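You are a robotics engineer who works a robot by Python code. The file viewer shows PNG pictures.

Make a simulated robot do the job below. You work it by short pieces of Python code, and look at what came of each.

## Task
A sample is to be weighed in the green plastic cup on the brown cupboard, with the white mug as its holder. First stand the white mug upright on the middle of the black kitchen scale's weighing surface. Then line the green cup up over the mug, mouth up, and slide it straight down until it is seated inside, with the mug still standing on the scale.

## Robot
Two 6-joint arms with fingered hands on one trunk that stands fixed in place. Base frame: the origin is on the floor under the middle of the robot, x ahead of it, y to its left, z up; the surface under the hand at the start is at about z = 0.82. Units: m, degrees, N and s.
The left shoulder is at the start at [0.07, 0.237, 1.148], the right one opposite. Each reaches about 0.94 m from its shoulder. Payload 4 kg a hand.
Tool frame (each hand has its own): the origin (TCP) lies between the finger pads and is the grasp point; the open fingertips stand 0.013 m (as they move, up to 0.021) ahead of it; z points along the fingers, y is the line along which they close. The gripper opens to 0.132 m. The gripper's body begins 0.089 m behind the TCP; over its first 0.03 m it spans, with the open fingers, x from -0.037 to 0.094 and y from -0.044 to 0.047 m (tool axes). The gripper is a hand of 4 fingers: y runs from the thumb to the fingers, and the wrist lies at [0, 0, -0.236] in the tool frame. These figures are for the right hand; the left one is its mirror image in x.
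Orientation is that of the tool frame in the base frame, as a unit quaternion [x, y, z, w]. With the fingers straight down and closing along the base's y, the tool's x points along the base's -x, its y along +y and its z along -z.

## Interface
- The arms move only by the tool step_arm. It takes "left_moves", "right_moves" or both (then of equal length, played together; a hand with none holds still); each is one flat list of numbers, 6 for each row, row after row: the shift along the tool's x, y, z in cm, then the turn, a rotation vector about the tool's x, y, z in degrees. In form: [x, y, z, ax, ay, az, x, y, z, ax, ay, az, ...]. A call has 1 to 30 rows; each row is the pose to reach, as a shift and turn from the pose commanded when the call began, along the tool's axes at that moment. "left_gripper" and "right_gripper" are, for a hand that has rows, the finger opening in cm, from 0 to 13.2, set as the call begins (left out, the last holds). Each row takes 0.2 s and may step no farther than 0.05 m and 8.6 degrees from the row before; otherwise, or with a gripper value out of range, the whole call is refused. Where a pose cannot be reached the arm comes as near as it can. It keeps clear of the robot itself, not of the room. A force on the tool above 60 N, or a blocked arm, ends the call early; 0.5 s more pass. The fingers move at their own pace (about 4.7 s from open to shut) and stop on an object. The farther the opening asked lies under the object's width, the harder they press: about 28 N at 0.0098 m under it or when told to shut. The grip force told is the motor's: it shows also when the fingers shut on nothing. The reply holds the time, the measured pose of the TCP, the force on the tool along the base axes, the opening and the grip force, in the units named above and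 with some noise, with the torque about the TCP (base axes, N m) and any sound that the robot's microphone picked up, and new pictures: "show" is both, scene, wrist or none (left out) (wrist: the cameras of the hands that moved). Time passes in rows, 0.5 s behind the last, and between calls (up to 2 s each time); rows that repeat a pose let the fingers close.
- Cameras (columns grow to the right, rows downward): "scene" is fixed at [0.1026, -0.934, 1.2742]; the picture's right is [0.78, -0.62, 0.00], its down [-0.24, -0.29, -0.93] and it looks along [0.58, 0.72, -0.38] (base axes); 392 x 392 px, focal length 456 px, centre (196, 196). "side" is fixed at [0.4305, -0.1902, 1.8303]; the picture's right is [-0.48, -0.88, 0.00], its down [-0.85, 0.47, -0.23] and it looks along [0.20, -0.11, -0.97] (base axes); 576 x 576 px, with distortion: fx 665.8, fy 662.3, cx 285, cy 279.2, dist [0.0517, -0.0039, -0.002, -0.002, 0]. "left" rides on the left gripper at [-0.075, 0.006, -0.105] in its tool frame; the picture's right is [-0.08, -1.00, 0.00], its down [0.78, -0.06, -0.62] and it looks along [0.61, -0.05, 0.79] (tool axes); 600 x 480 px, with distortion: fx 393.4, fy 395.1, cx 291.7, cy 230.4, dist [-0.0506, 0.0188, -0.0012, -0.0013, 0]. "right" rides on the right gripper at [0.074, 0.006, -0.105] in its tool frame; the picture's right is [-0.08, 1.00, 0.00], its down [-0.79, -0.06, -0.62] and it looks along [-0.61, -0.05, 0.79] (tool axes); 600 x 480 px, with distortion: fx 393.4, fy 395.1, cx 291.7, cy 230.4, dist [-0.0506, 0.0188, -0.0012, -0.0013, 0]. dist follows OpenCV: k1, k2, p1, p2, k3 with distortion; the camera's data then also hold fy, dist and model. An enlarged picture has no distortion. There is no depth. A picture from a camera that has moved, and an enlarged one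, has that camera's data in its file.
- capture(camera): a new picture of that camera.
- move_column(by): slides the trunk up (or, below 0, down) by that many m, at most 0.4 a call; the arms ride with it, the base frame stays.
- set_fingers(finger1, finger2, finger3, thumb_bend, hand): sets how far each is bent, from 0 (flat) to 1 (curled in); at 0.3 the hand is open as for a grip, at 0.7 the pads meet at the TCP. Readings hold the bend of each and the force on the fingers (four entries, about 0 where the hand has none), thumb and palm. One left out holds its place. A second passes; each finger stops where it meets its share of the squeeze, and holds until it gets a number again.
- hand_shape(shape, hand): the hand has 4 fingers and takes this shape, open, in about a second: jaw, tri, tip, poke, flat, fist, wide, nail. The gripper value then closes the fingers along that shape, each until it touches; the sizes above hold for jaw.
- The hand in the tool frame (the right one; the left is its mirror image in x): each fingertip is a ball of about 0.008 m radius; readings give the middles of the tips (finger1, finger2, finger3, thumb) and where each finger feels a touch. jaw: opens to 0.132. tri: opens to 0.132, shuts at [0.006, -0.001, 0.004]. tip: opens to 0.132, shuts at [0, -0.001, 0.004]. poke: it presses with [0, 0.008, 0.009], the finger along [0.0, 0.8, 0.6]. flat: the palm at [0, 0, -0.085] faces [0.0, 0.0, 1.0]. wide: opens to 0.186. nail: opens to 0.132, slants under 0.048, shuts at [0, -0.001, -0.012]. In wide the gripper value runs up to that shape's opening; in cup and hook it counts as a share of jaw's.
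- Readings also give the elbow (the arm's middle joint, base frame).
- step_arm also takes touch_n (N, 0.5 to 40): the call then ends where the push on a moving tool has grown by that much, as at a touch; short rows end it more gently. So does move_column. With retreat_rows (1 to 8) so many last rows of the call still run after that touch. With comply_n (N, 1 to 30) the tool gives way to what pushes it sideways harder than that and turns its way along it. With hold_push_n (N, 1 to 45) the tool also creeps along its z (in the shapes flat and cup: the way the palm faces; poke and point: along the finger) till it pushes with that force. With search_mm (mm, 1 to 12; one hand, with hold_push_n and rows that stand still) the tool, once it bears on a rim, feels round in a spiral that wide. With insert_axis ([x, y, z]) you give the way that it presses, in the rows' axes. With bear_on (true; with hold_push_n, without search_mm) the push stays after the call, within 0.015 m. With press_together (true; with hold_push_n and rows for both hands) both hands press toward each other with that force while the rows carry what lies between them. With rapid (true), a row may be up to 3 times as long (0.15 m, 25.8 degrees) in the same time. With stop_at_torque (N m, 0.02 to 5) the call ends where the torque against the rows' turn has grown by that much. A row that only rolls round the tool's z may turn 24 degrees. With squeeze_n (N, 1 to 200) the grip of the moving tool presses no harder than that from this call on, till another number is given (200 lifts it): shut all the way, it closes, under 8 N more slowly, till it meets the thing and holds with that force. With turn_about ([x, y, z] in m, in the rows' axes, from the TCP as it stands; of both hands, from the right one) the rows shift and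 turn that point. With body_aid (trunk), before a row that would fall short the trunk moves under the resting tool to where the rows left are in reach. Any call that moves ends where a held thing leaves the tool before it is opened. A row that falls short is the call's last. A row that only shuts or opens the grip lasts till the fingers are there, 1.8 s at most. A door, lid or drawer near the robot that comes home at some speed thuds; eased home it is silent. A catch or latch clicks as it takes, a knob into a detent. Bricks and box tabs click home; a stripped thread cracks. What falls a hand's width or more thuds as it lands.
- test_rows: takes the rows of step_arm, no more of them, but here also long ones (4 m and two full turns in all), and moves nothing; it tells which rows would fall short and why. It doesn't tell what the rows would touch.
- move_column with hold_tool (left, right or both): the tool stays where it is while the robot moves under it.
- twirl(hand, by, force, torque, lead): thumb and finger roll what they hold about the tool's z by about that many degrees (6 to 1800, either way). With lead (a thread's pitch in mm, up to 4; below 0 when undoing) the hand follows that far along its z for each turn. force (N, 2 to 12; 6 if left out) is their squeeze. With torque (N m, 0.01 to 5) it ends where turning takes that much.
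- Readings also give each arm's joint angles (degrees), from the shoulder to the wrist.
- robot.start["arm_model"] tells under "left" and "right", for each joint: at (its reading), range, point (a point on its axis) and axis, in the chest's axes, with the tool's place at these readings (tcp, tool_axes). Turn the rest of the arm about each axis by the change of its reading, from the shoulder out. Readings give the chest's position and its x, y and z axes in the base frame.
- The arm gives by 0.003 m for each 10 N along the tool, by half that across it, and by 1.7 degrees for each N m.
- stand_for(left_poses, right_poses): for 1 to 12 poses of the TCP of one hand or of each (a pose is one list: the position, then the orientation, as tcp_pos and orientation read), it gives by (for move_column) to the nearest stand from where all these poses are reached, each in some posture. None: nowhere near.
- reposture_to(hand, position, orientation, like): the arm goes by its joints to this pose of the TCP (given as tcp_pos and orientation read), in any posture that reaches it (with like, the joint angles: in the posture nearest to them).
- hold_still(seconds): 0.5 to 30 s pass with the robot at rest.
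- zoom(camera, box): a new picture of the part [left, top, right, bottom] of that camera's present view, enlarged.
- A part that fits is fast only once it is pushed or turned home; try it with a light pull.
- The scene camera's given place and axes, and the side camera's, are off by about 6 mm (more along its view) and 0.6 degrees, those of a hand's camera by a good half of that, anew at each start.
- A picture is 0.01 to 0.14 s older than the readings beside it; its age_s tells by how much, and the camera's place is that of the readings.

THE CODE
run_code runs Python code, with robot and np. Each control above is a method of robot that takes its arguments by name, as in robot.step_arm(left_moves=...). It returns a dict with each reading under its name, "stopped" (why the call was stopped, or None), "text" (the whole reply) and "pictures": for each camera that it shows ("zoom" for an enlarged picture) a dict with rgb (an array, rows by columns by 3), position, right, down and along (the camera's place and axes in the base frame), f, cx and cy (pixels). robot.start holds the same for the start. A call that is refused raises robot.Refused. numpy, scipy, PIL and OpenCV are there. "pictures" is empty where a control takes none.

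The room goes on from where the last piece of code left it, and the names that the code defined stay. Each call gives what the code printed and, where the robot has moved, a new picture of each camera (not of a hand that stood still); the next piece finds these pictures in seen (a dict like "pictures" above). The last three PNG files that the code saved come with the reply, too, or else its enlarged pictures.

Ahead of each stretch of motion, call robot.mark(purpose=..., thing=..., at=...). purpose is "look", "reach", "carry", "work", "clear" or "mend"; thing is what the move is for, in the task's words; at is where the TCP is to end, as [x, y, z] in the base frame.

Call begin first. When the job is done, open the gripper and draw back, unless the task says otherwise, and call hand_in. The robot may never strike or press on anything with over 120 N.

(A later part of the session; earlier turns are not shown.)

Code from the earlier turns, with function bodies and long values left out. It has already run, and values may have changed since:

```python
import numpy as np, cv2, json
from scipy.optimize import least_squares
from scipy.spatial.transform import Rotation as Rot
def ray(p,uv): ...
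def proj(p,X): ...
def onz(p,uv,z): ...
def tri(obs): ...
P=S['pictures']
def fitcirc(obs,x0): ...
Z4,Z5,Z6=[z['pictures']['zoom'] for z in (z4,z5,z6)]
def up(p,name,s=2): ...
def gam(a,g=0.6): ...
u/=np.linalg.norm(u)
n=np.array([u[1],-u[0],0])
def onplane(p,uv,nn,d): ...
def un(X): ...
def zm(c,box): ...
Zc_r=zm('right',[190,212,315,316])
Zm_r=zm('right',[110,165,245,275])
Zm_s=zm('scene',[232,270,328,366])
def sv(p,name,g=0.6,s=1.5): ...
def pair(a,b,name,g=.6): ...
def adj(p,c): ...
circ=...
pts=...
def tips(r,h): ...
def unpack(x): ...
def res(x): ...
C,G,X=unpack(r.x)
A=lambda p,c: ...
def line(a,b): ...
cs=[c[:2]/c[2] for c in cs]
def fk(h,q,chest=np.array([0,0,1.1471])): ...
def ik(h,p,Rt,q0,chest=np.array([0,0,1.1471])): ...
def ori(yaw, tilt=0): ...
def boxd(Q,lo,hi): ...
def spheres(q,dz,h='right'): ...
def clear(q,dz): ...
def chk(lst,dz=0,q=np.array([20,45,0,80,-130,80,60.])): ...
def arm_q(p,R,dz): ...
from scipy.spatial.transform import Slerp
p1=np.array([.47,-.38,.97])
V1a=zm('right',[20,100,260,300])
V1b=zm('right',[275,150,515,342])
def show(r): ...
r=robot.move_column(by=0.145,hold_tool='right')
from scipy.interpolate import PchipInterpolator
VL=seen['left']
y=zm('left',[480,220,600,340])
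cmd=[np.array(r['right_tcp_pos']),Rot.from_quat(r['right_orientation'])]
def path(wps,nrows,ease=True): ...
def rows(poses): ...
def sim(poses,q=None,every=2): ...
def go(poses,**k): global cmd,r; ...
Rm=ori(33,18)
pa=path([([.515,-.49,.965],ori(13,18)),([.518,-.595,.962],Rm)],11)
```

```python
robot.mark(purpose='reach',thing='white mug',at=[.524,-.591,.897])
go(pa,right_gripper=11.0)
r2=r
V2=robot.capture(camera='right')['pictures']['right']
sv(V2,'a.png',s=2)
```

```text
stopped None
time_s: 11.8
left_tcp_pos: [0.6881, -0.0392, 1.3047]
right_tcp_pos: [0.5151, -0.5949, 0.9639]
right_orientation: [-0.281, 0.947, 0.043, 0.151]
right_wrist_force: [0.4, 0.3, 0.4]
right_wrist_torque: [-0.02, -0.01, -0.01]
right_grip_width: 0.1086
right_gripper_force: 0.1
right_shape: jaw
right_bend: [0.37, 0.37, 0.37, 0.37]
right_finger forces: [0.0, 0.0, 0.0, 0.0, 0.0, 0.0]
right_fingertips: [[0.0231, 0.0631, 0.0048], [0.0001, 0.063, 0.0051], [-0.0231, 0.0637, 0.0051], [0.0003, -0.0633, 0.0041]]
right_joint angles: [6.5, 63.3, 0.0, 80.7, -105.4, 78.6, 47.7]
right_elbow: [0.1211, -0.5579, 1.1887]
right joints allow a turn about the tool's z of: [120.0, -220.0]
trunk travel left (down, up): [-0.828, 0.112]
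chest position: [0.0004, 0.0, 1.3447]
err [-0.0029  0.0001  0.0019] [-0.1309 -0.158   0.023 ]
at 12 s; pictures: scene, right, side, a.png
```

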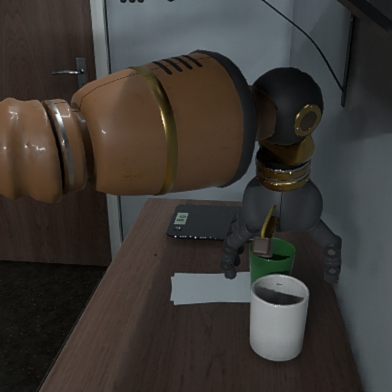

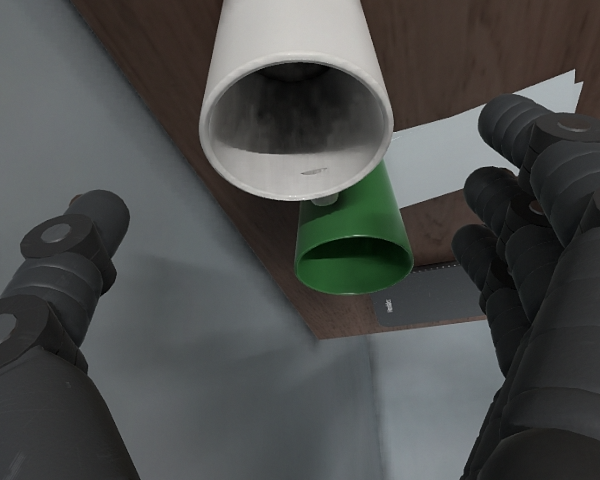

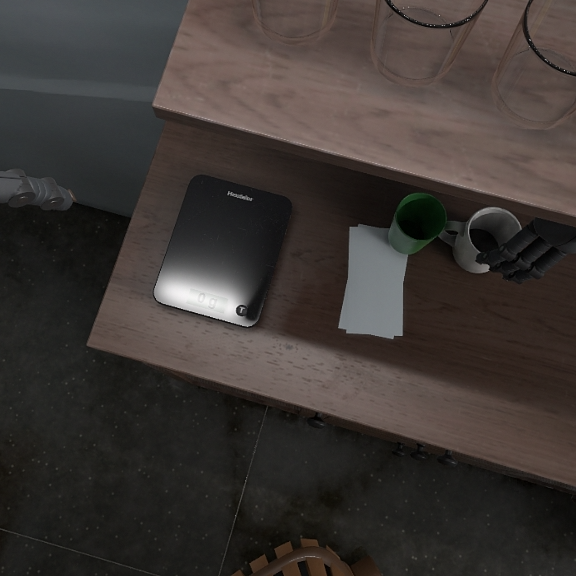

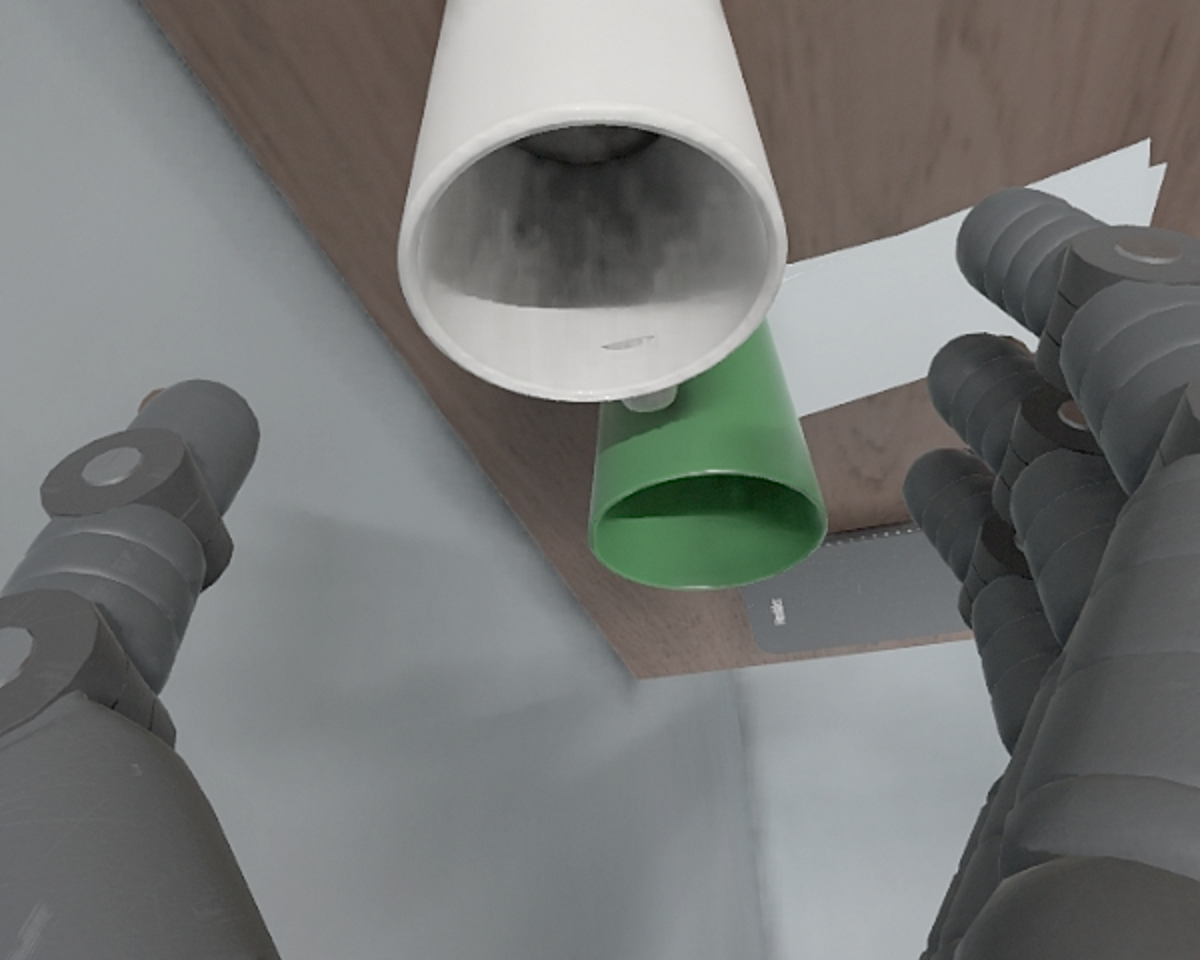

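```python
cmd[0]=cmd[0]+np.array([-.0013,-.0004,.0025])
V2a=zm('right',[185,35,410,215]);V2b=zm('right',[285,205,460,345])
pair(V2a,V2b,'a.png',g=.9)
S2a=zm('scene',[210,200,350,340]);S2b=zm('side',[465,200,561,296]);pair(S2a,S2b,'b.png',g=.5)
print(proj(A(S2a,'scene'),tips(r2,'right')),proj(A(S2b,'side'),tips(r2,'right')),proj(V2,tips(r2,'right'))*2)
```

```text
[[ 52.7091 206.7874]
 [ 64.6616 171.8329]
 [ 74.5033 137.7579]
 [332.2463 213.6531]] [[251.9839 461.2693]
 [173.0221 410.2328]
 [ 91.8905 361.1526]
 [394.1538 -56.0374]] [[1002.1031  245.0709]
 [ 966.9643  377.4261]
 [ 942.7861  485.427 ]
 [ 216.4815  428.448 ]]
at 12 s; pictures: a.png, b.png
```

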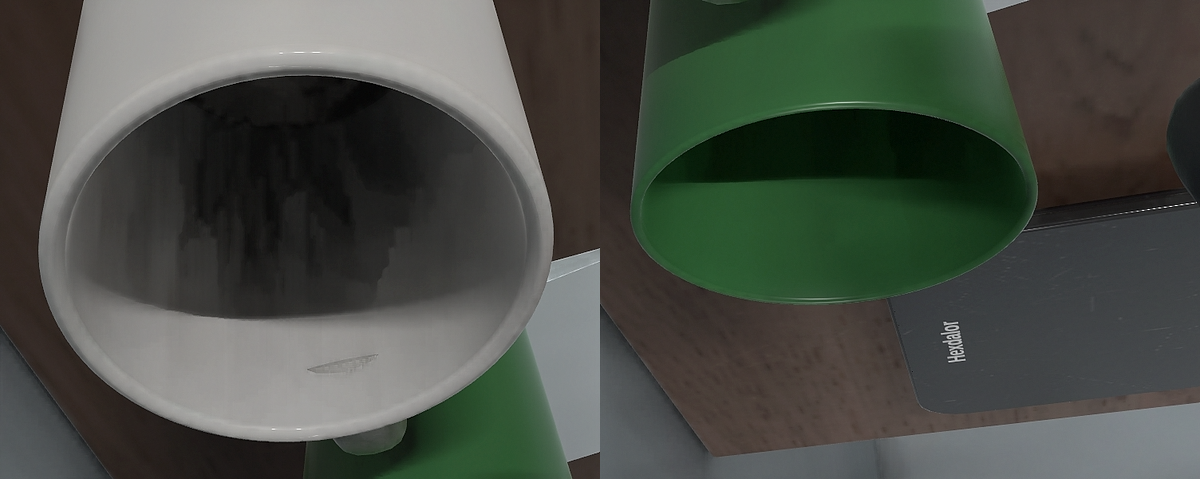

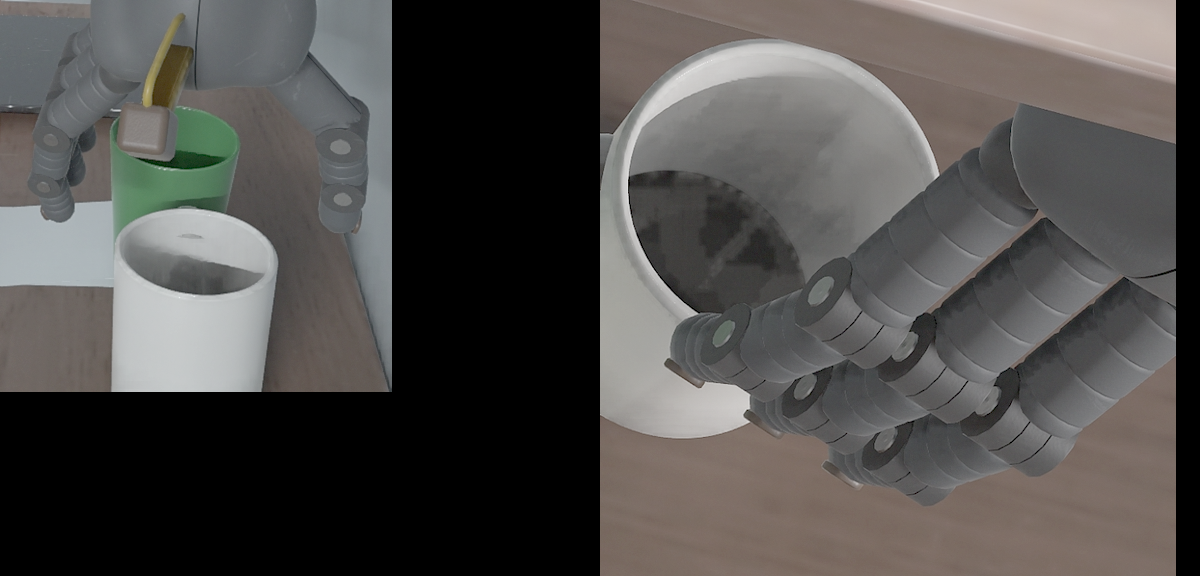

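```python
def adj(p,c):
    B=np.stack([p['right'],p['down'],p['along']],1);R=Rot.from_rotvec(B@c[3:]).as_matrix();q=dict(p)
    q['position']=p['position']+B@c[:3]
    for k in('right','down','along'):q[k]=R@p[k]
    return q
circ['mug_rim'].append(('right',V2a,[(39,255),(553,245),(295,441),(298,52),(100,368),(480,372),(100,125),(490,118)]))
circ['mug_in'].append(('right',V2a,[(65,250),(528,240),(300,75)]))
circ['cup_rim'].append(('right',V2b,[(31,215),(438,190),(250,102),(230,303),(100,281),(370,266)]))
circ['cup_rim'].append(('right',V1a,[(313,420),(240,462),(200,344),(270,375)]))
circ['cup_bot'].append(('right',V1a,[(178,90),(225,71),(285,82),(335,115),(354,150)]))
circ['mug_floor'].append(('right',V2,[(258,73),(293,82),(328,69)]))
pts['tare']+=[('right',V1b,(482,124)),('left',VL,(416,68))]
pts['logo']+=[('right',V1b,(158,331)),('right',V2b,(354,341))]
pts['disp']+=[('right',V1b,(474,166))]
pts['paper']+=[];pts['bc']+=[('right',V1b,(137,440)),('right',V2b,(117,456))]
pts['spot']=[('scene',Zm_s,(187,58)),('right',Zm_r,(370,378)),('right',V2a,(343,366))]
pts['pap2']=[('side',P['side'],(358.5,224.5)),('right',Zc_r,(514,240)),('right',V1a,(455,245))]
t2=tips(r2,'right')
known=[('right',V2,np.array(uv)/2,X_) for uv,X_ in zip([(1012,242),(974,380),(945,490),(208,431)],t2)]+[('scene',S2a,(57,205),t2[0]),('scene',S2a,(339,214),t2[3]),('side',S2b,(100,345),t2[2])]
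res0=res
def res2(x):
    C,G,X=unpack(x);o=list(res0(x))
    for c,p,uv,Xk in known:
        q=adj(p,C[c]);o+=list(np.cross(Xk-q['position'],ray(q,uv)[0])/(.001 if c=='right' else .002))
    return np.array(o)
def bundle():
    global C,G,X
    x0=np.r_[np.zeros(24),.6,-.506,.531,-.587,.92,.037,.817,.028,.914,.04,.036,.04,.825,.035,np.concatenate([tri([(p,uv) for _,p,uv in ob])[0] for ob in pts.values()])]
    s=least_squares(res2,x0,x_scale=.01,loss='soft_l1');C,G,X=unpack(s.x);print(np.std(s.fun))
    for d in(C,G,X):
        for k,v in d.items():print(k,v)
bundle()
```

```text
0.9083166766362945
scene [ 0.0066 -0.0037 -0.0016 -0.0028 -0.0129  0.0014]
side [-0.0056  0.0032 -0.0061 -0.0031  0.0042 -0.0014]
right [ 0.0001 -0.0004  0.0023  0.0002  0.0009 -0.0059]
left [-0.0028  0.004   0.0084 -0.0022 -0.0024 -0.0027]
cup_rim (array([ 0.5987, -0.5035]), np.float64(0.9217228014700604), np.float64(0.036747870502611))
cup_bot (array([ 0.5987, -0.5035]), np.float64(0.8233385281713828), np.float64(0.030356429060372517))
mug_rim (array([ 0.5274, -0.5854]), np.float64(0.9159489938431967), np.float64(0.03965244032149586))
mug_in (array([ 0.5274, -0.5854]), np.float64(0.9159489938431967), np.float64(0.03611640235751108))
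mug_bot (array([ 0.5274, -0.5854]), np.float64(0.8243385281713828), np.float64(0.03774552934549075))
mug_floor (array([ 0.5274, -0.5854]), np.float64(0.8276747997485638), np.float64(0.03404295033251971))
tare [ 0.6157 -0.2168  0.841 ]
corner [0.6859 0.0141 0.8198]
logo [ 0.7804 -0.3005  0.8386]
disp [ 0.6426 -0.2073  0.8382]
paper [ 0.4659 -0.4138  0.8214]
bc [ 0.9803 -0.2801  0.8206]
spot [ 0.5514 -0.5607  0.9033]
pap2 [ 0.6537 -0.4454  0.8216]
at 12 s; pictures: none, as the robot has not moved
```

```python
PC=np.array([0,-.0005,.0045])
pm=np.r_[G['mug_rim'][0],.894]-Rm.apply(PC)
robot.mark(purpose='reach',thing='white mug',at=pm.tolist())
go(path([(pm+[-.002,-.002,.035],Rm),(pm,Rm)],6),right_gripper=9.8)
V3=robot.capture(camera='right')['pictures']['right'];r3=r
if r['stopped'] is None and np.linalg.norm(r['right_wrist_force'])<3:
    go([(pm,Rm)]*3,right_gripper=0,squeeze_n=16)
```

```text
stopped None
time_s: 13.5
left_tcp_pos: [0.6881, -0.0392, 1.3047]
right_tcp_pos: [0.5259, -0.5875, 0.8971]
right_orientation: [-0.28, 0.947, 0.042, 0.152]
right_wrist_force: [0.4, -0.8, -0.5]
right_wrist_torque: [0.01, -0.02, 0.01]
right_grip_width: 0.097
right_gripper_force: 0.1
right_shape: jaw
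right_bend: [0.4, 0.4, 0.4, 0.41]
right_finger forces: [0.0, 0.0, 0.0, 0.0, 0.0, 0.1]
right_fingertips: [[0.0231, 0.0567, 0.0053], [0.0, 0.0568, 0.005], [-0.0226, 0.0568, 0.0049], [-0.0005, -0.0583, 0.0042]]
right_joint angles: [9.5, 53.7, 0.0, 74.1, -114.4, 77.2, 42.8]
right_elbow: [0.1365, -0.5261, 1.1408]
right joints allow a turn about the tool's z of: [130.0, -210.0]
trunk travel left (down, up): [-0.828, 0.112]
chest position: [0.0004, 0.0001, 1.3447]
err [-0.     -0.0018 -0.0012] [-0.1901 -0.2936 -0.1078]
stopped None
time_s: 15.9
left_tcp_pos: [0.6881, -0.0392, 1.3047]
right_tcp_pos: [0.5258, -0.5877, 0.8969]
right_orientation: [-0.281, 0.947, 0.043, 0.15]
right_wrist_force: [-0.6, -0.2, 0.4]
right_mean force: [-0.2, -0.05, 0.08]
right_wrist_torque: [-0.01, 0.01, 0.0]
right_grip_width: 0.0694
right_gripper_force: 16.4
right_shape: jaw
right_bend: [0.53, 0.48, 0.51, 0.48]
right_finger forces: [5.4, 5.1, 5.3, 0.0, 16.5, 0.1]
right_fingertips: [[0.0232, 0.0367, 0.0056], [0.0001, 0.0443, 0.0051], [-0.0228, 0.0403, 0.0056], [0.0, -0.0469, 0.0041]]
right_touch: [[0.0209, 0.0315, 0.006], [-0.001, 0.0381, 0.0061], [-0.0197, 0.035, 0.0035], [-0.0027, -0.0397, 0.0048]]
right_joint angles: [9.6, 53.7, 0.0, 74.1, -114.5, 77.3, 42.9]
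right_elbow: [0.1378, -0.5264, 1.1389]
right joints allow a turn about the tool's z of: [130.0, -210.0]
trunk travel left (down, up): [-0.828, 0.112]
chest position: [0.0004, 0.0, 1.3447]
err [-0.0001 -0.002  -0.0014] [-0.1631 -0.0495  0.0281]
at 16 s; pictures: scene, right, side
```

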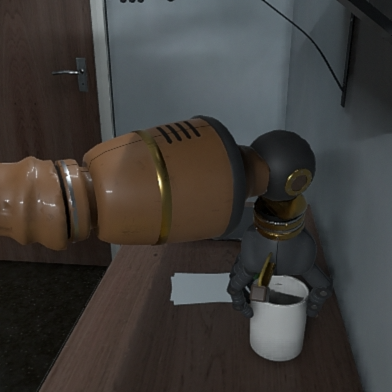

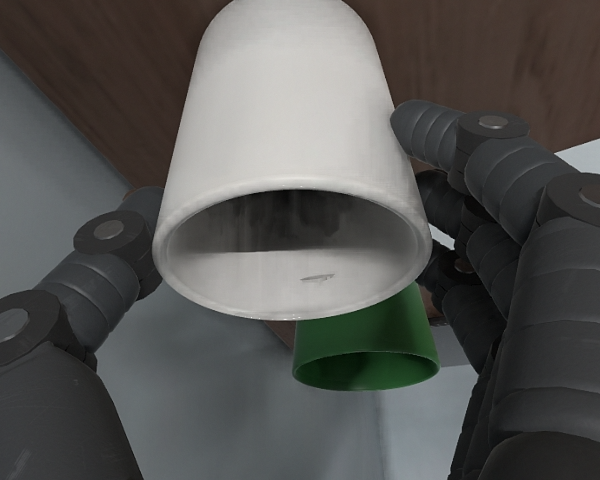

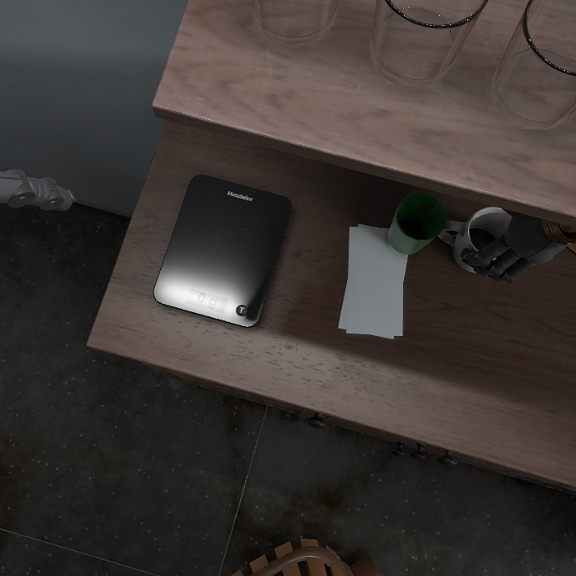

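```python
V4=seen['right'];r4=r
def meas(r): return np.array(r['right_tcp_pos']),Rot.from_quat(r['right_orientation'])
SC=onz(A(Z4,'side'),cs,.8385);print(SC,un(SC),SC.mean(0))
tgt=SC.mean(0)+.008*n;print('target',tgt,un(tgt))
pp,RR=meas(r);mug_in_tool=RR.inv().apply(np.r_[G['mug_rim'][0],.8213]-pp);print(mug_in_tool)
Rs=ori(56,18)
ps_=tgt-Rs.apply(mug_in_tool);print('tcp at set',ps_)
def xy(uu,nn,z):return uu*u+nn*n+[0,0,z]
print(un(pm),un(np.r_[G['cup_rim'][0],0]))
zc=ps_[2]+.028
wp=[(pm-.007*u-.002*n+[0,0,.015],Rm),(pm-.010*u-.025*n+[0,0,.038],ori(31,18)),(xy(-.015,.705,zc),ori(28,18)),(xy(.07,.668,zc),ori(32,18)),(xy(.2,.668,zc),ori(45,18)),(ps_+[0,0,.026]-.012*u,ori(55,18)),(ps_+[0,0,.012],Rs)]
pb=path(wp,22);sim(pb)
print(robot.test_rows(right_moves=rows(pb+[(ps_-[0,0,.005],Rs)]))['text'])
```

```text
[[ 0.7332 -0.3744  0.8385]
 [ 0.5816 -0.2203  0.8385]
 [ 0.6969 -0.102   0.8385]
 [ 0.8517 -0.2547  0.8385]] [[0.2559 0.7825 0.8385]
 [0.2571 0.5664 0.8385]
 [0.4223 0.5637 0.8385]
 [0.4243 0.7812 0.8385]] [ 0.7159 -0.2379  0.8385]
target [ 0.7215 -0.2435  0.8385] [[0.3399 0.6814 0.8385]]
[0.0209 0.0013 0.0727]
tcp at set [ 0.7211 -0.2464  0.9141]
[[-0.0401  0.7862  0.8983]] [[0.0695 0.7792 0.    ]]
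[ 0.5219 -0.5888  0.9086] [   9.   56.   -0.   75. -113.   78.   44.] 0.0 {'shelf': 0.113, 'cupb': 0.062, 'wall': 0.028, 'left': 0.315}
[ 0.5054 -0.5806  0.9326] [   2.   62.   -0.   83. -106.   75.   50.] 0.0 {'shelf': 0.087, 'cupb': 0.086, 'wall': 0.046, 'left': 0.315}
[ 0.4914 -0.5472  0.9405] [  -6.   67.    0.   92. -104.   69.   61.] 0.0 {'shelf': 0.075, 'cupb': 0.094, 'wall': 0.08, 'left': 0.315}
[ 0.4885 -0.4934  0.9421] [  -6.   65.    0.  101. -110.   71.   70.] 0.0 {'shelf': 0.085, 'cupb': 0.095, 'wall': 0.12, 'left': 0.315}
[ 0.5131 -0.437   0.9421] [   3.   50.    0.  103. -122.   85.   69.] 0.0 {'shelf': 0.093, 'cupb': 0.095, 'wall': 0.142, 'left': 0.315}
[ 0.5461 -0.3915  0.9421] [  12.   37.   -0.  101. -132.   94.   63.] 0.0 {'shelf': 0.093, 'cupb': 0.095, 'wall': 0.15, 'left': 0.315}
[ 0.5877 -0.354   0.9421] [  20.   27.   -0.   94. -141.   99.   53.] 0.0 {'shelf': 0.093, 'cupb': 0.095, 'wall': 0.147, 'left': 0.29}
[ 0.6291 -0.3192  0.9421] [  27.   19.   -0.   86. -148.  101.   46.] 0.0 {'shelf': 0.093, 'cupb': 0.095, 'wall': 0.142, 'left': 0.246}
[ 0.6701 -0.2884  0.9417] [  35.   13.   -0.   75. -154.   99.   40.] 0.0 {'shelf': 0.093, 'cupb': 0.095, 'wall': 0.136, 'left': 0.209}
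[ 0.7005 -0.2653  0.9408] [  40.   10.   -0.   66. -157.   97.   36.] 0.0 {'shelf': 0.094, 'cupb': 0.094, 'wall': 0.131, 'left': 0.185}
[ 0.7169 -0.2507  0.9353] [  44.    8.   -0.   60. -159.   94.   33.] 0.0 {'shelf': 0.1, 'cupb': 0.088, 'wall': 0.13, 'left': 0.175}
[ 0.7211 -0.2464  0.9261] [  44.    7.   -0.   57. -159.   92.   32.] 0.0 {'shelf': 0.109, 'cupb': 0.079, 'wall': 0.13, 'left': 0.177}
every row is in reach
right fingertips at the last pose, as now bent (base frame): [[0.679, -0.243, 0.896], [0.686, -0.221, 0.903], [0.702, -0.205, 0.91], [0.761, -0.272, 0.904]]
at 16 s; pictures: scene, side
```

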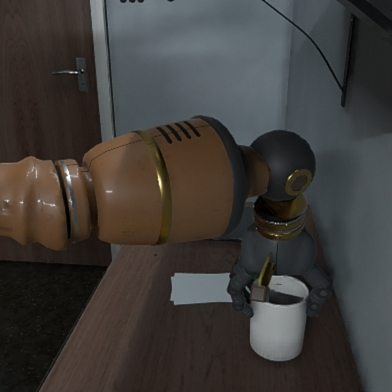

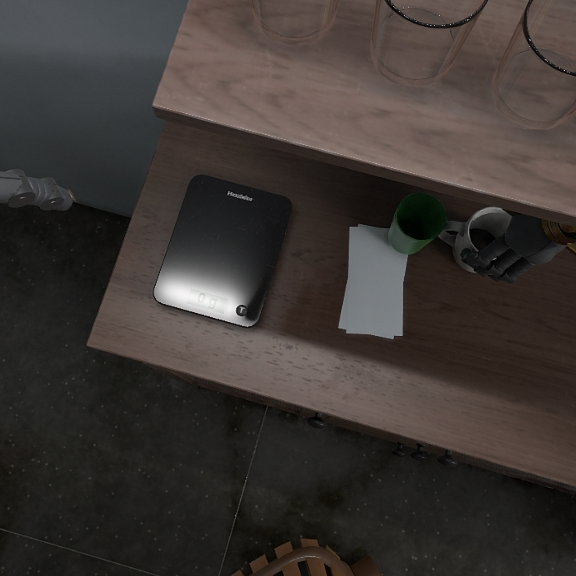

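```python
robot.mark(purpose='carry',thing='white mug',at=ps_.tolist())
go(pb)
r5=r
V5=robot.capture(camera='right')['pictures']['right']
S5a=zm('scene',[160,120,290,250]);S5b=zm('side',[135,160,315,340])
def draw(p,c,curves,g=.6):
    a=gam(p['rgb'],g).copy()
    for X_,col in curves:
        for uv in proj(A(p,c),X_):
            if np.all(np.abs(uv)<3000):cv2.circle(a,(int(round(uv[0])),int(round(uv[1]))),1,col,-1)
    return {'rgb':a}
def ring(c,rad,k=24):
    t=np.linspace(0,2*np.pi,k,endpoint=False);return np.array(c)+rad*np.stack([np.cos(t),np.sin(t),0*t],1)
pp,RR=meas(r);mb=pp+RR.apply(mug_in_tool);print('mug bottom',mb)
cv=[(ring(mb,.038),(255,0,0)),(ring(mb+[0,0,.0946],.0397),(255,0,0)),(SC,(0,255,0))]
pair(draw(S5a,'scene',cv),draw(S5b,'side',cv),'a.png',g=1)
pair(V4,draw(V5,'right',cv,1),'b.png')
```

```text
stopped None
time_s: 21.2
left_tcp_pos: [0.6891, -0.0392, 1.3042]
right_tcp_pos: [0.722, -0.2481, 0.9238]
right_orientation: [-0.46, 0.874, 0.072, 0.136]
right_wrist_force: [-0.7, -0.4, -2.5]
right_wrist_torque: [0.03, 0.01, 0.0]
right_grip_width: 0.0694
right_gripper_force: 16.0
right_shape: jaw
right_bend: [0.53, 0.48, 0.51, 0.48]
right_finger forces: [5.4, 5.0, 5.7, 0.0, 15.7, 0.0]
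right_fingertips: [[0.0232, 0.0367, 0.0056], [0.0001, 0.0443, 0.0051], [-0.0228, 0.0403, 0.0056], [0.0, -0.0469, 0.0041]]
right_touch: [[0.0199, 0.0321, 0.0052], [-0.0014, 0.0375, 0.0052], [-0.0202, 0.0352, 0.004], [-0.0018, -0.0393, 0.0041]]
right_joint angles: [44.1, 7.0, 0.0, 57.3, -159.6, 92.2, 32.4]
right_elbow: [0.3391, -0.2797, 1.1113]
right joints allow a turn about the tool's z of: [140.0, -200.0]
trunk travel left (down, up): [-0.828, 0.112]
chest position: [0.0002, -0.0002, 1.3453]
err [ 0.0009 -0.0017 -0.0023] [-0.2147  0.1972 -0.4762]
mug bottom [ 0.7222 -0.2455  0.8482]
at 21 s; pictures: scene, right, side, a.png, b.png
```

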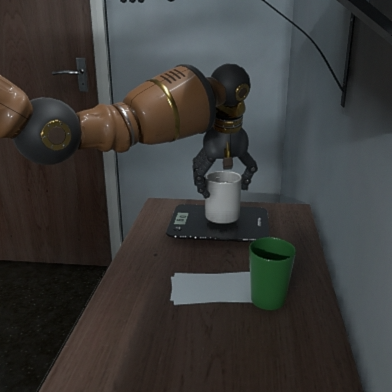

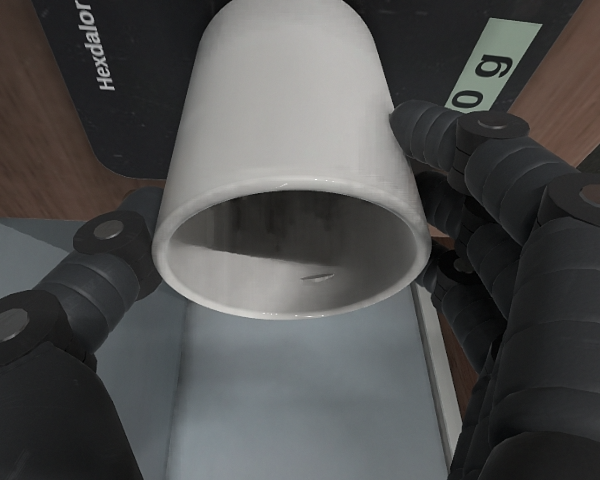

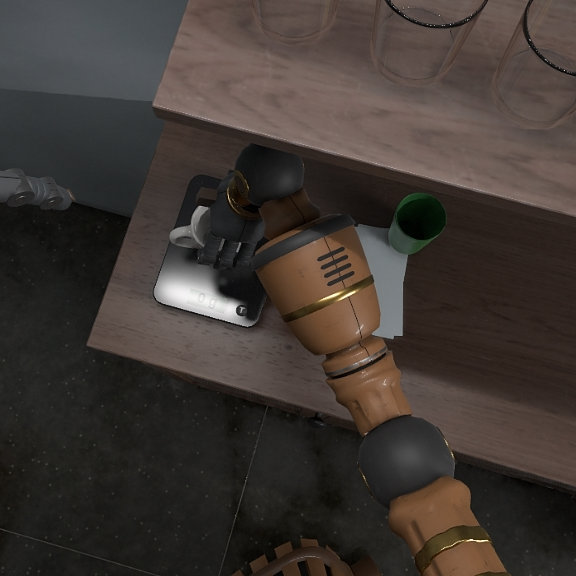

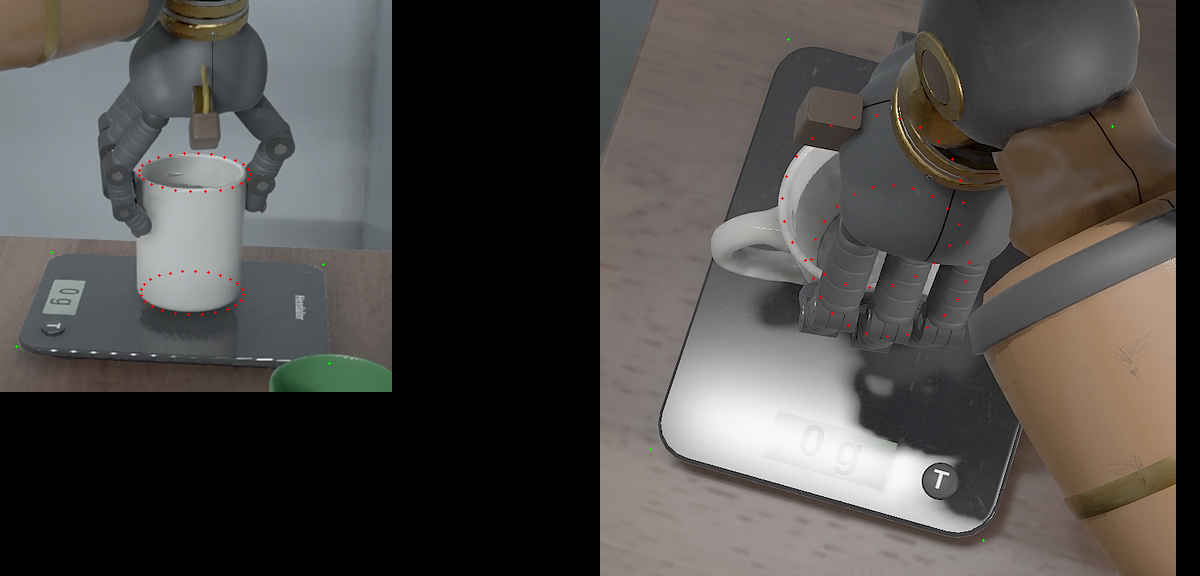

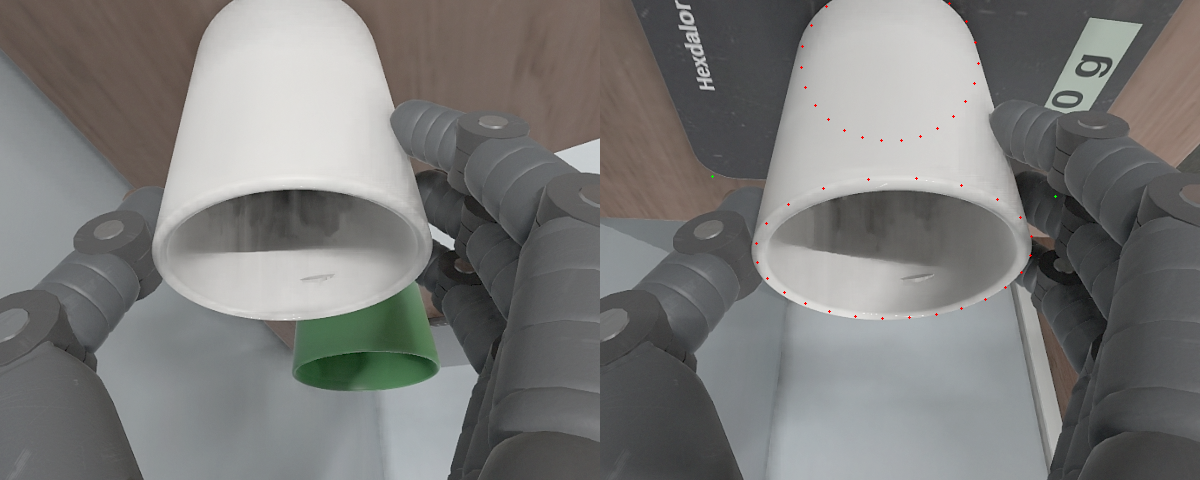

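```python
pe=ps_-.002*n+[0,0,-.003]
go(path([(pe,Rs)],8,ease=False),touch_n=2.5)
r6=r
```

```text
stopped stopped in row 8 (right hand): the force on the tool changed by as much as was asked; the commanded pose now lies on the row's line, as far along as the tool got
time_s: 23.2
left_tcp_pos: [0.689, -0.0392, 1.3041]
right_tcp_pos: [0.7207, -0.2468, 0.914]
right_orientation: [-0.46, 0.874, 0.072, 0.137]
right_wrist_force: [0.7, 0.2, -1.9]
right_wrist_torque: [0.04, 0.01, 0.02]
right_grip_width: 0.0694
right_gripper_force: 16.3
right_shape: jaw
right_bend: [0.53, 0.48, 0.51, 0.48]
right_finger forces: [5.2, 5.0, 5.5, 0.1, 15.7, 0.1]
right_fingertips: [[0.0232, 0.0367, 0.0056], [0.0001, 0.0443, 0.0051], [-0.0228, 0.0403, 0.0056], [0.0, -0.0469, 0.0041]]
right_touch: [[0.0202, 0.0321, 0.0061], [-0.0012, 0.0384, 0.0047], [-0.0205, 0.0352, 0.0035], [-0.0014, -0.0407, 0.0032]]
right_joint angles: [43.6, 6.9, 0.0, 56.7, -159.7, 91.0, 32.1]
right_elbow: [0.3373, -0.2824, 1.1085]
right joints allow a turn about the tool's z of: [140.0, -200.0]
trunk travel left (down, up): [-0.828, 0.112]
chest position: [0.0001, -0.0002, 1.3453]
stopped in row 8 (right hand): the force on the tool changed by as much as was asked; the commanded pose now lies on the row's line, as far along as the tool got
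err [ 0.001  -0.0018  0.0029] [-0.1616  0.0972 -0.4846]
at 23 s; pictures: scene, right, side
```

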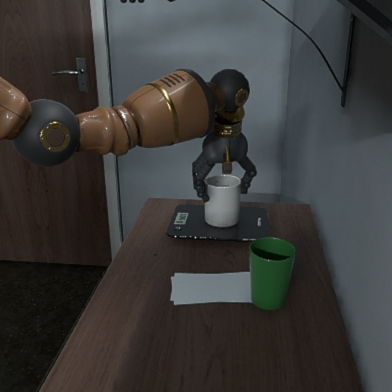

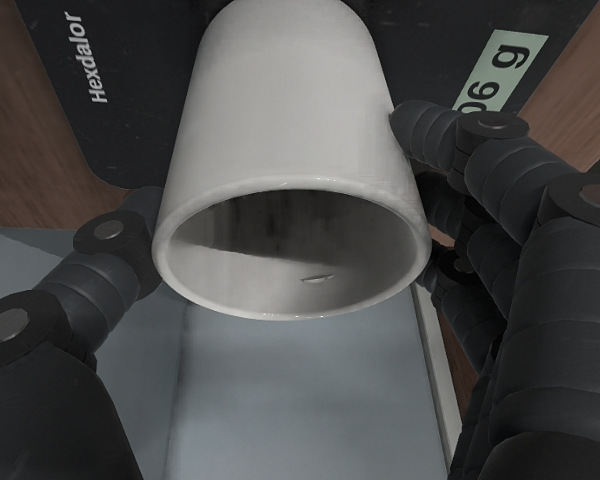

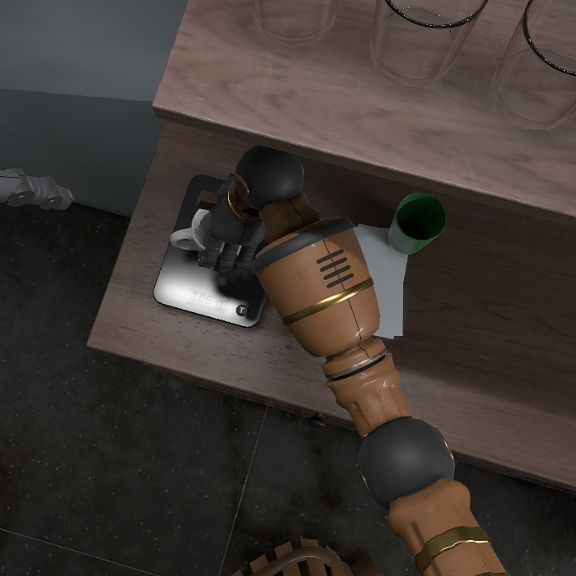

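```python
pp,RR=meas(r6);mug_c=pp+RR.apply(mug_in_tool);print('mug bottom',mug_c)
pu=cmd[0]+[0,0,.052]-.008*u
robot.mark(purpose='clear',thing='white mug',at=pu.tolist())
go([(cmd[0].copy(),cmd[1])]+path([(pu,cmd[1])],5),right_gripper=10.8)
r7=r
V7=robot.capture(camera='right')['pictures']['right'];V7a=zm('right',[165,40,425,248])
S7a=zm('scene',[160,130,280,250])
cv=[(ring(mug_c,.038),(255,0,0)),(ring(mug_c+[0,0,.0946],.0397),(255,0,0))]
pair(draw(V7a,'right',cv,1),draw(S7a,'scene',cv,.8),'a.png',g=1)
Rc=ori(0,48)
pcup=np.r_[G['cup_rim'][0],.9217-.006]-Rc.apply(PC);print(pcup)
pre=pcup+[-.028,0,.04]
pc_=path([([.62,-.37,.972],ori(22,32)),(pre,Rc)],15);sim(pc_)
print(robot.test_rows(right_moves=rows(pc_+[(pcup,Rc)]))['text'])
```

```text
mug bottom [ 0.721  -0.2441  0.8384]
stopped None
time_s: 26.1
left_tcp_pos: [0.6886, -0.039, 1.3045]
right_tcp_pos: [0.715, -0.2519, 0.967]
right_orientation: [-0.464, 0.872, 0.071, 0.138]
right_wrist_force: [0.4, -0.5, 0.3]
right_wrist_torque: [-0.01, 0.02, 0.0]
right_grip_width: 0.1084
right_gripper_force: 0.1
right_shape: jaw
right_bend: [0.37, 0.38, 0.37, 0.37]
right_finger forces: [0.0, 0.2, 0.1, 0.0, 0.0, 0.0]
right_fingertips: [[0.0237, 0.0614, 0.006], [0.0001, 0.0616, 0.0059], [-0.0233, 0.0626, 0.0059], [-0.0003, -0.0643, 0.0042]]
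right_joint angles: [44.5, 8.0, 0.0, 63.8, -158.5, 98.7, 33.9]
right_elbow: [0.3396, -0.288, 1.1148]
right joints allow a turn about the tool's z of: [130.0, -200.0]
trunk travel left (down, up): [-0.828, 0.112]
chest position: [0.0005, -0.0007, 1.3452]
err [-0.      0.0005  0.001 ] [-0.0938 -0.2174  0.4823]
[ 0.5954 -0.503   0.9187]
[ 0.7086 -0.2581  0.9669] [  42.    9.   -0.   67. -157.   99.   36.] 0.0 {'shelf': 0.069, 'cupb': 0.12, 'wall': 0.13, 'left': 0.168}
[ 0.688  -0.2782  0.9693] [  36.   13.    0.   77. -153.   98.   44.] 0.0 {'shelf': 0.07, 'cupb': 0.12, 'wall': 0.13, 'left': 0.194}
[ 0.6604 -0.3096  0.9713] [  28.   19.   -0.   87. -147.   95.   55.] 0.0 {'shelf': 0.075, 'cupb': 0.121, 'wall': 0.127, 'left': 0.237}
[ 0.6315 -0.3504  0.972 ] [  19.   28.    0.   96. -140.   87.   68.] 0.0 {'shelf': 0.083, 'cupb': 0.12, 'wall': 0.121, 'left': 0.29}
[ 0.6065 -0.3961  0.9712] [   9.   39.   -0.  103. -134.   74.   81.] 0.0 {'shelf': 0.096, 'cupb': 0.118, 'wall': 0.111, 'left': 0.315}
[ 0.5869 -0.4419  0.9671] [  -2.   50.    0.  105. -132.   57.   93.] 0.0 {'shelf': 0.115, 'cupb': 0.112, 'wall': 0.097, 'left': 0.315}
[ 0.574  -0.4797  0.9621] [ -10.   58.    0.  106. -133.   44.  104.] 0.0 {'shelf': 0.13, 'cupb': 0.107, 'wall': 0.084, 'left': 0.315}
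[ 0.5674 -0.503   0.9587] [ -15.   62.   -0.  105. -137.   37.  112.] 0.0 {'shelf': 0.133, 'cupb': 0.103, 'wall': 0.075, 'left': 0.315}
every row is in reach
right fingertips at the last pose, as now bent (base frame): [[0.586, -0.441, 0.897], [0.601, -0.442, 0.914], [0.616, -0.441, 0.931], [0.6, -0.567, 0.916]]
at 26 s; pictures: scene, right, side, a.png
```

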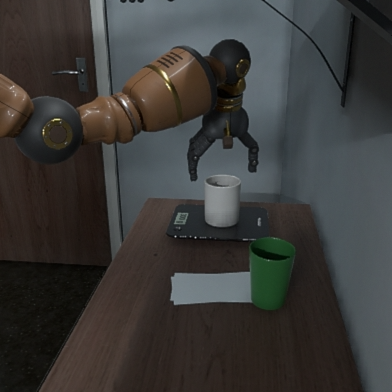

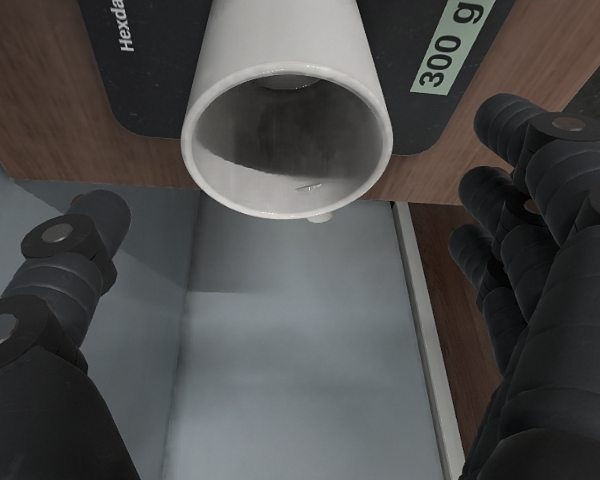

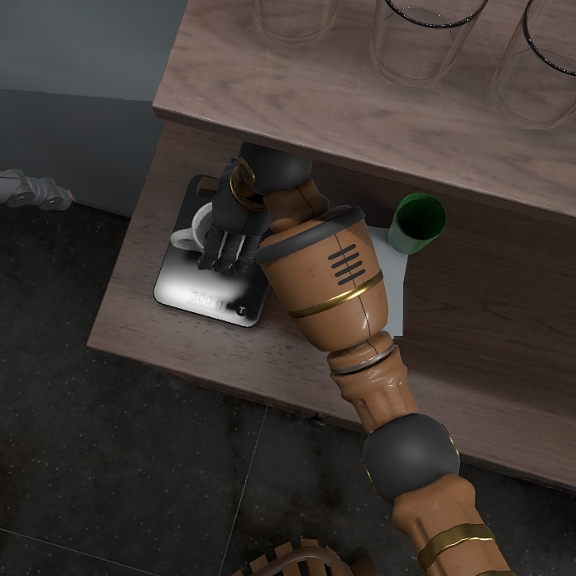

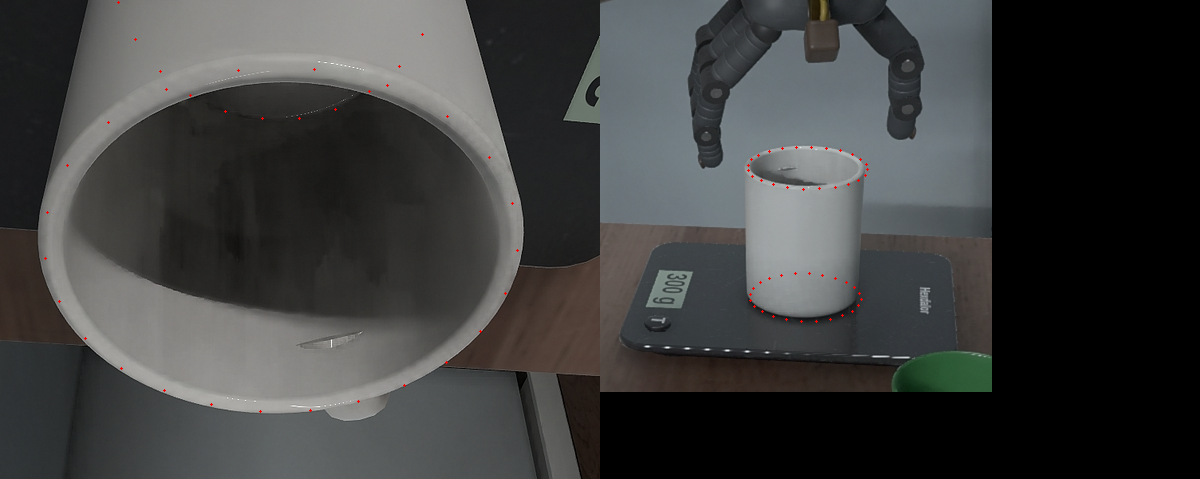

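```python
robot.mark(purpose='reach',thing='green plastic cup',at=pcup.tolist())
go(pc_)
r=robot.hand_shape(shape='tip',hand='right');show(r);r8=r
V8=robot.capture(camera='right')['pictures']['right'];V8a=zm('right',[175,30,415,222])
S8a=zm('scene',[200,195,340,335]);S8b=zm('side',[135,160,315,340])
cc=np.r_[G['cup_rim'][0],G['cup_rim'][1]]
cv=[(ring(cc,.03675),(255,0,0)),(ring(cc-[0,0,.0985],.0303),(255,0,0)),(ring(mug_c+[0,0,.0946],.0397),(255,0,0)),(tips(r,'right'),(255,255,0))]
pair(draw(V8a,'right',cv,.8),draw(S8a,'scene',cv,.7),'a.png',g=1)
sv(draw(S8b,'side',cv,.7),'b.png',1,1)
```

```text
stopped None
time_s: 29.8
left_tcp_pos: [0.6876, -0.0387, 1.3063]
right_tcp_pos: [0.5688, -0.5037, 0.9592]
right_orientation: [-0.004, 0.913, 0.004, 0.408]
right_wrist_force: [-0.5, 0.2, -0.7]
right_wrist_torque: [0.0, -0.06, -0.02]
right_grip_width: 0.1084
right_gripper_force: 0.0
right_shape: jaw
right_bend: [0.37, 0.38, 0.37, 0.37]
right_finger forces: [0.0, 0.1, 0.1, 0.0, 0.0, 0.0]
right_fingertips: [[0.0237, 0.0614, 0.006], [0.0001, 0.0616, 0.0059], [-0.0233, 0.0626, 0.0059], [-0.0003, -0.0643, 0.0042]]
right_joint angles: [-14.8, 62.7, 0.0, 104.6, -135.8, 35.8, 111.6]
right_elbow: [0.0589, -0.5544, 1.18]
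right joints allow a turn about the tool's z of: [60.0, -280.0]
trunk travel left (down, up): [-0.828, 0.112]
chest position: [0.0004, -0.0007, 1.3451]
err [ 0.0014 -0.0007  0.0005] [ 0.2323 -0.1577  0.6052]
stopped None
time_s: 30.7
left_tcp_pos: [0.6883, -0.04, 1.3051]
right_tcp_pos: [0.5686, -0.5042, 0.9594]
right_orientation: [-0.004, 0.913, 0.003, 0.409]
right_wrist_force: [0.4, -0.2, -0.1]
right_wrist_torque: [0.0, 0.0, -0.03]
right_grip_width: 0.1319
right_gripper_force: 0.0
right_shape: tip
right_bend: [0.02, 0.3, 0.03, 0.3]
right_finger forces: [0.0, 0.0, 0.0, 0.0, 0.0, 0.0]
right_fingertips: [[0.0237, 0.1027, -0.0118], [0.0, 0.0747, 0.0057], [-0.0235, 0.1004, -0.0108], [0.0001, -0.0756, 0.0039]]
right_joint angles: [-14.7, 62.7, 0.0, 104.7, -135.7, 35.9, 111.5]
right_elbow: [0.0589, -0.5544, 1.18]
trunk travel left (down, up): [-0.828, 0.112]
chest position: [0.0002, -0.0002, 1.3441]
at 31 s; pictures: scene, right, side, a.png, b.png
```

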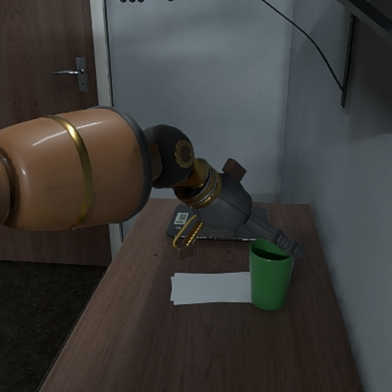

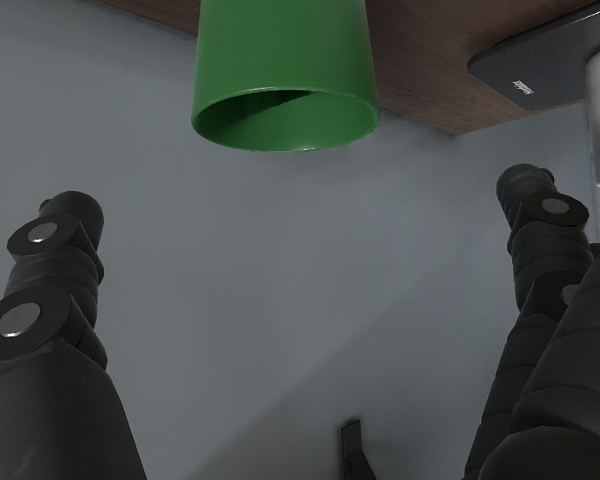

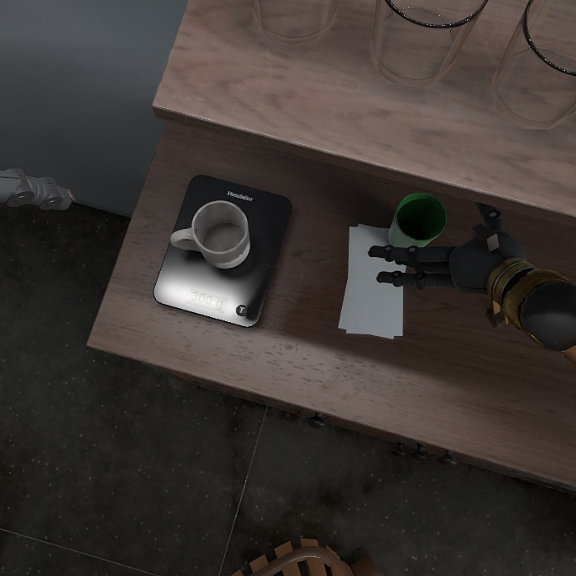

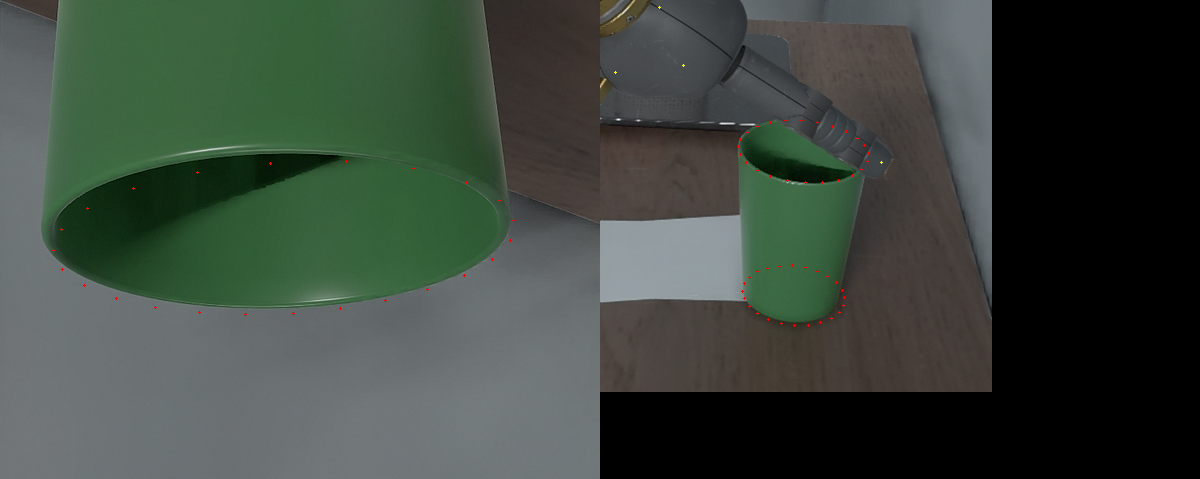

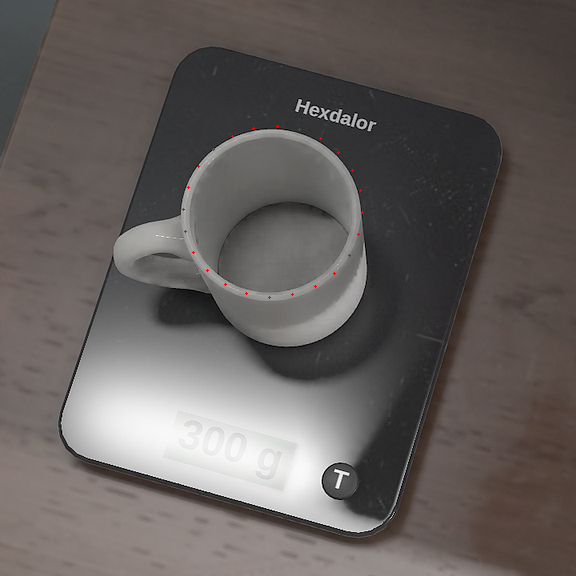

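```python
def fitring(obs,x0,rad,fixz=None):
    def f(x):
        c=x if fixz is None else np.r_[x[:2],fixz];o=[]
        for p,cn,uv in obs:
            q=proj(A(p,cn),ring(c,rad,720))
            ct=q.astype(np.float32).reshape(-1,1,2)
            o+=[cv2.pointPolygonTest(ct,(float(a),float(b)),True) for a,b in uv]
        return o
    s=least_squares(f,x0,diff_step=1e-4);return s.x,np.std(s.fun)
print('cup inner',fitring([(V8a,'right',[(54,229),(500,216),(280,152),(275,305),(120,176),(440,174),(130,284),(430,277)])],cc,.0352))
print('cup outer',fitring([(V8a,'right',[(41,228),(511,215),(280,143),(275,308)])],cc,.03675))
print('mug',fitring([(V7a,'right',[(39,240),(523,228),(285,55),(275,413),(100,352),(460,352)])],mug_c+[0,0,.0946],.0397))
print('mug side',fitring([(S8b,'side',[(182,213),(362,212),(272,128),(268,300)])],mug_c+[0,0,.0946],.0397,.9325))
bk=tri([(A(V8,'right'),(351,422)),(A(P['scene'],'scene'),(343,106))]);print(bk,un(bk[0]))
print('brace',un(onplane(A(P['scene'],'scene'),[(343,90),(316,47),(300,29),(263,0)],u,bk[0]@u)))
print(proj(A(V8,'right'),tips(r8,'right')))
```

```text
cup inner (array([ 0.5969, -0.5046,  0.9204]), np.float64(3.72420819266385))
cup outer (array([ 0.5949, -0.5045,  0.9212]), np.float64(1.322806234196418))
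mug (array([ 0.7191, -0.2463,  0.935 ]), np.float64(1.0191811810865423))
mug side (array([ 0.7202, -0.2433,  0.933 ]), np.float64(0.052452633193446556))
(array([ 0.7969, -0.4685,  1.1197]), [np.float64(0.00010979246136132312), np.float64(0.00010979246136148106)]) [[0.2347 0.8941 1.1197]]
brace [[0.2347 0.8909 1.1472]
 [0.2347 0.8392 1.2175]
 [0.2347 0.8106 1.2458]
 [0.2347 0.7477 1.2905]]
[[679.4228 146.3927]
 [515.3645 193.7201]
 [594.3656 276.2146]
 [ 67.9808 222.3307]]
at 31 s; pictures: none, as the robot has not moved
```

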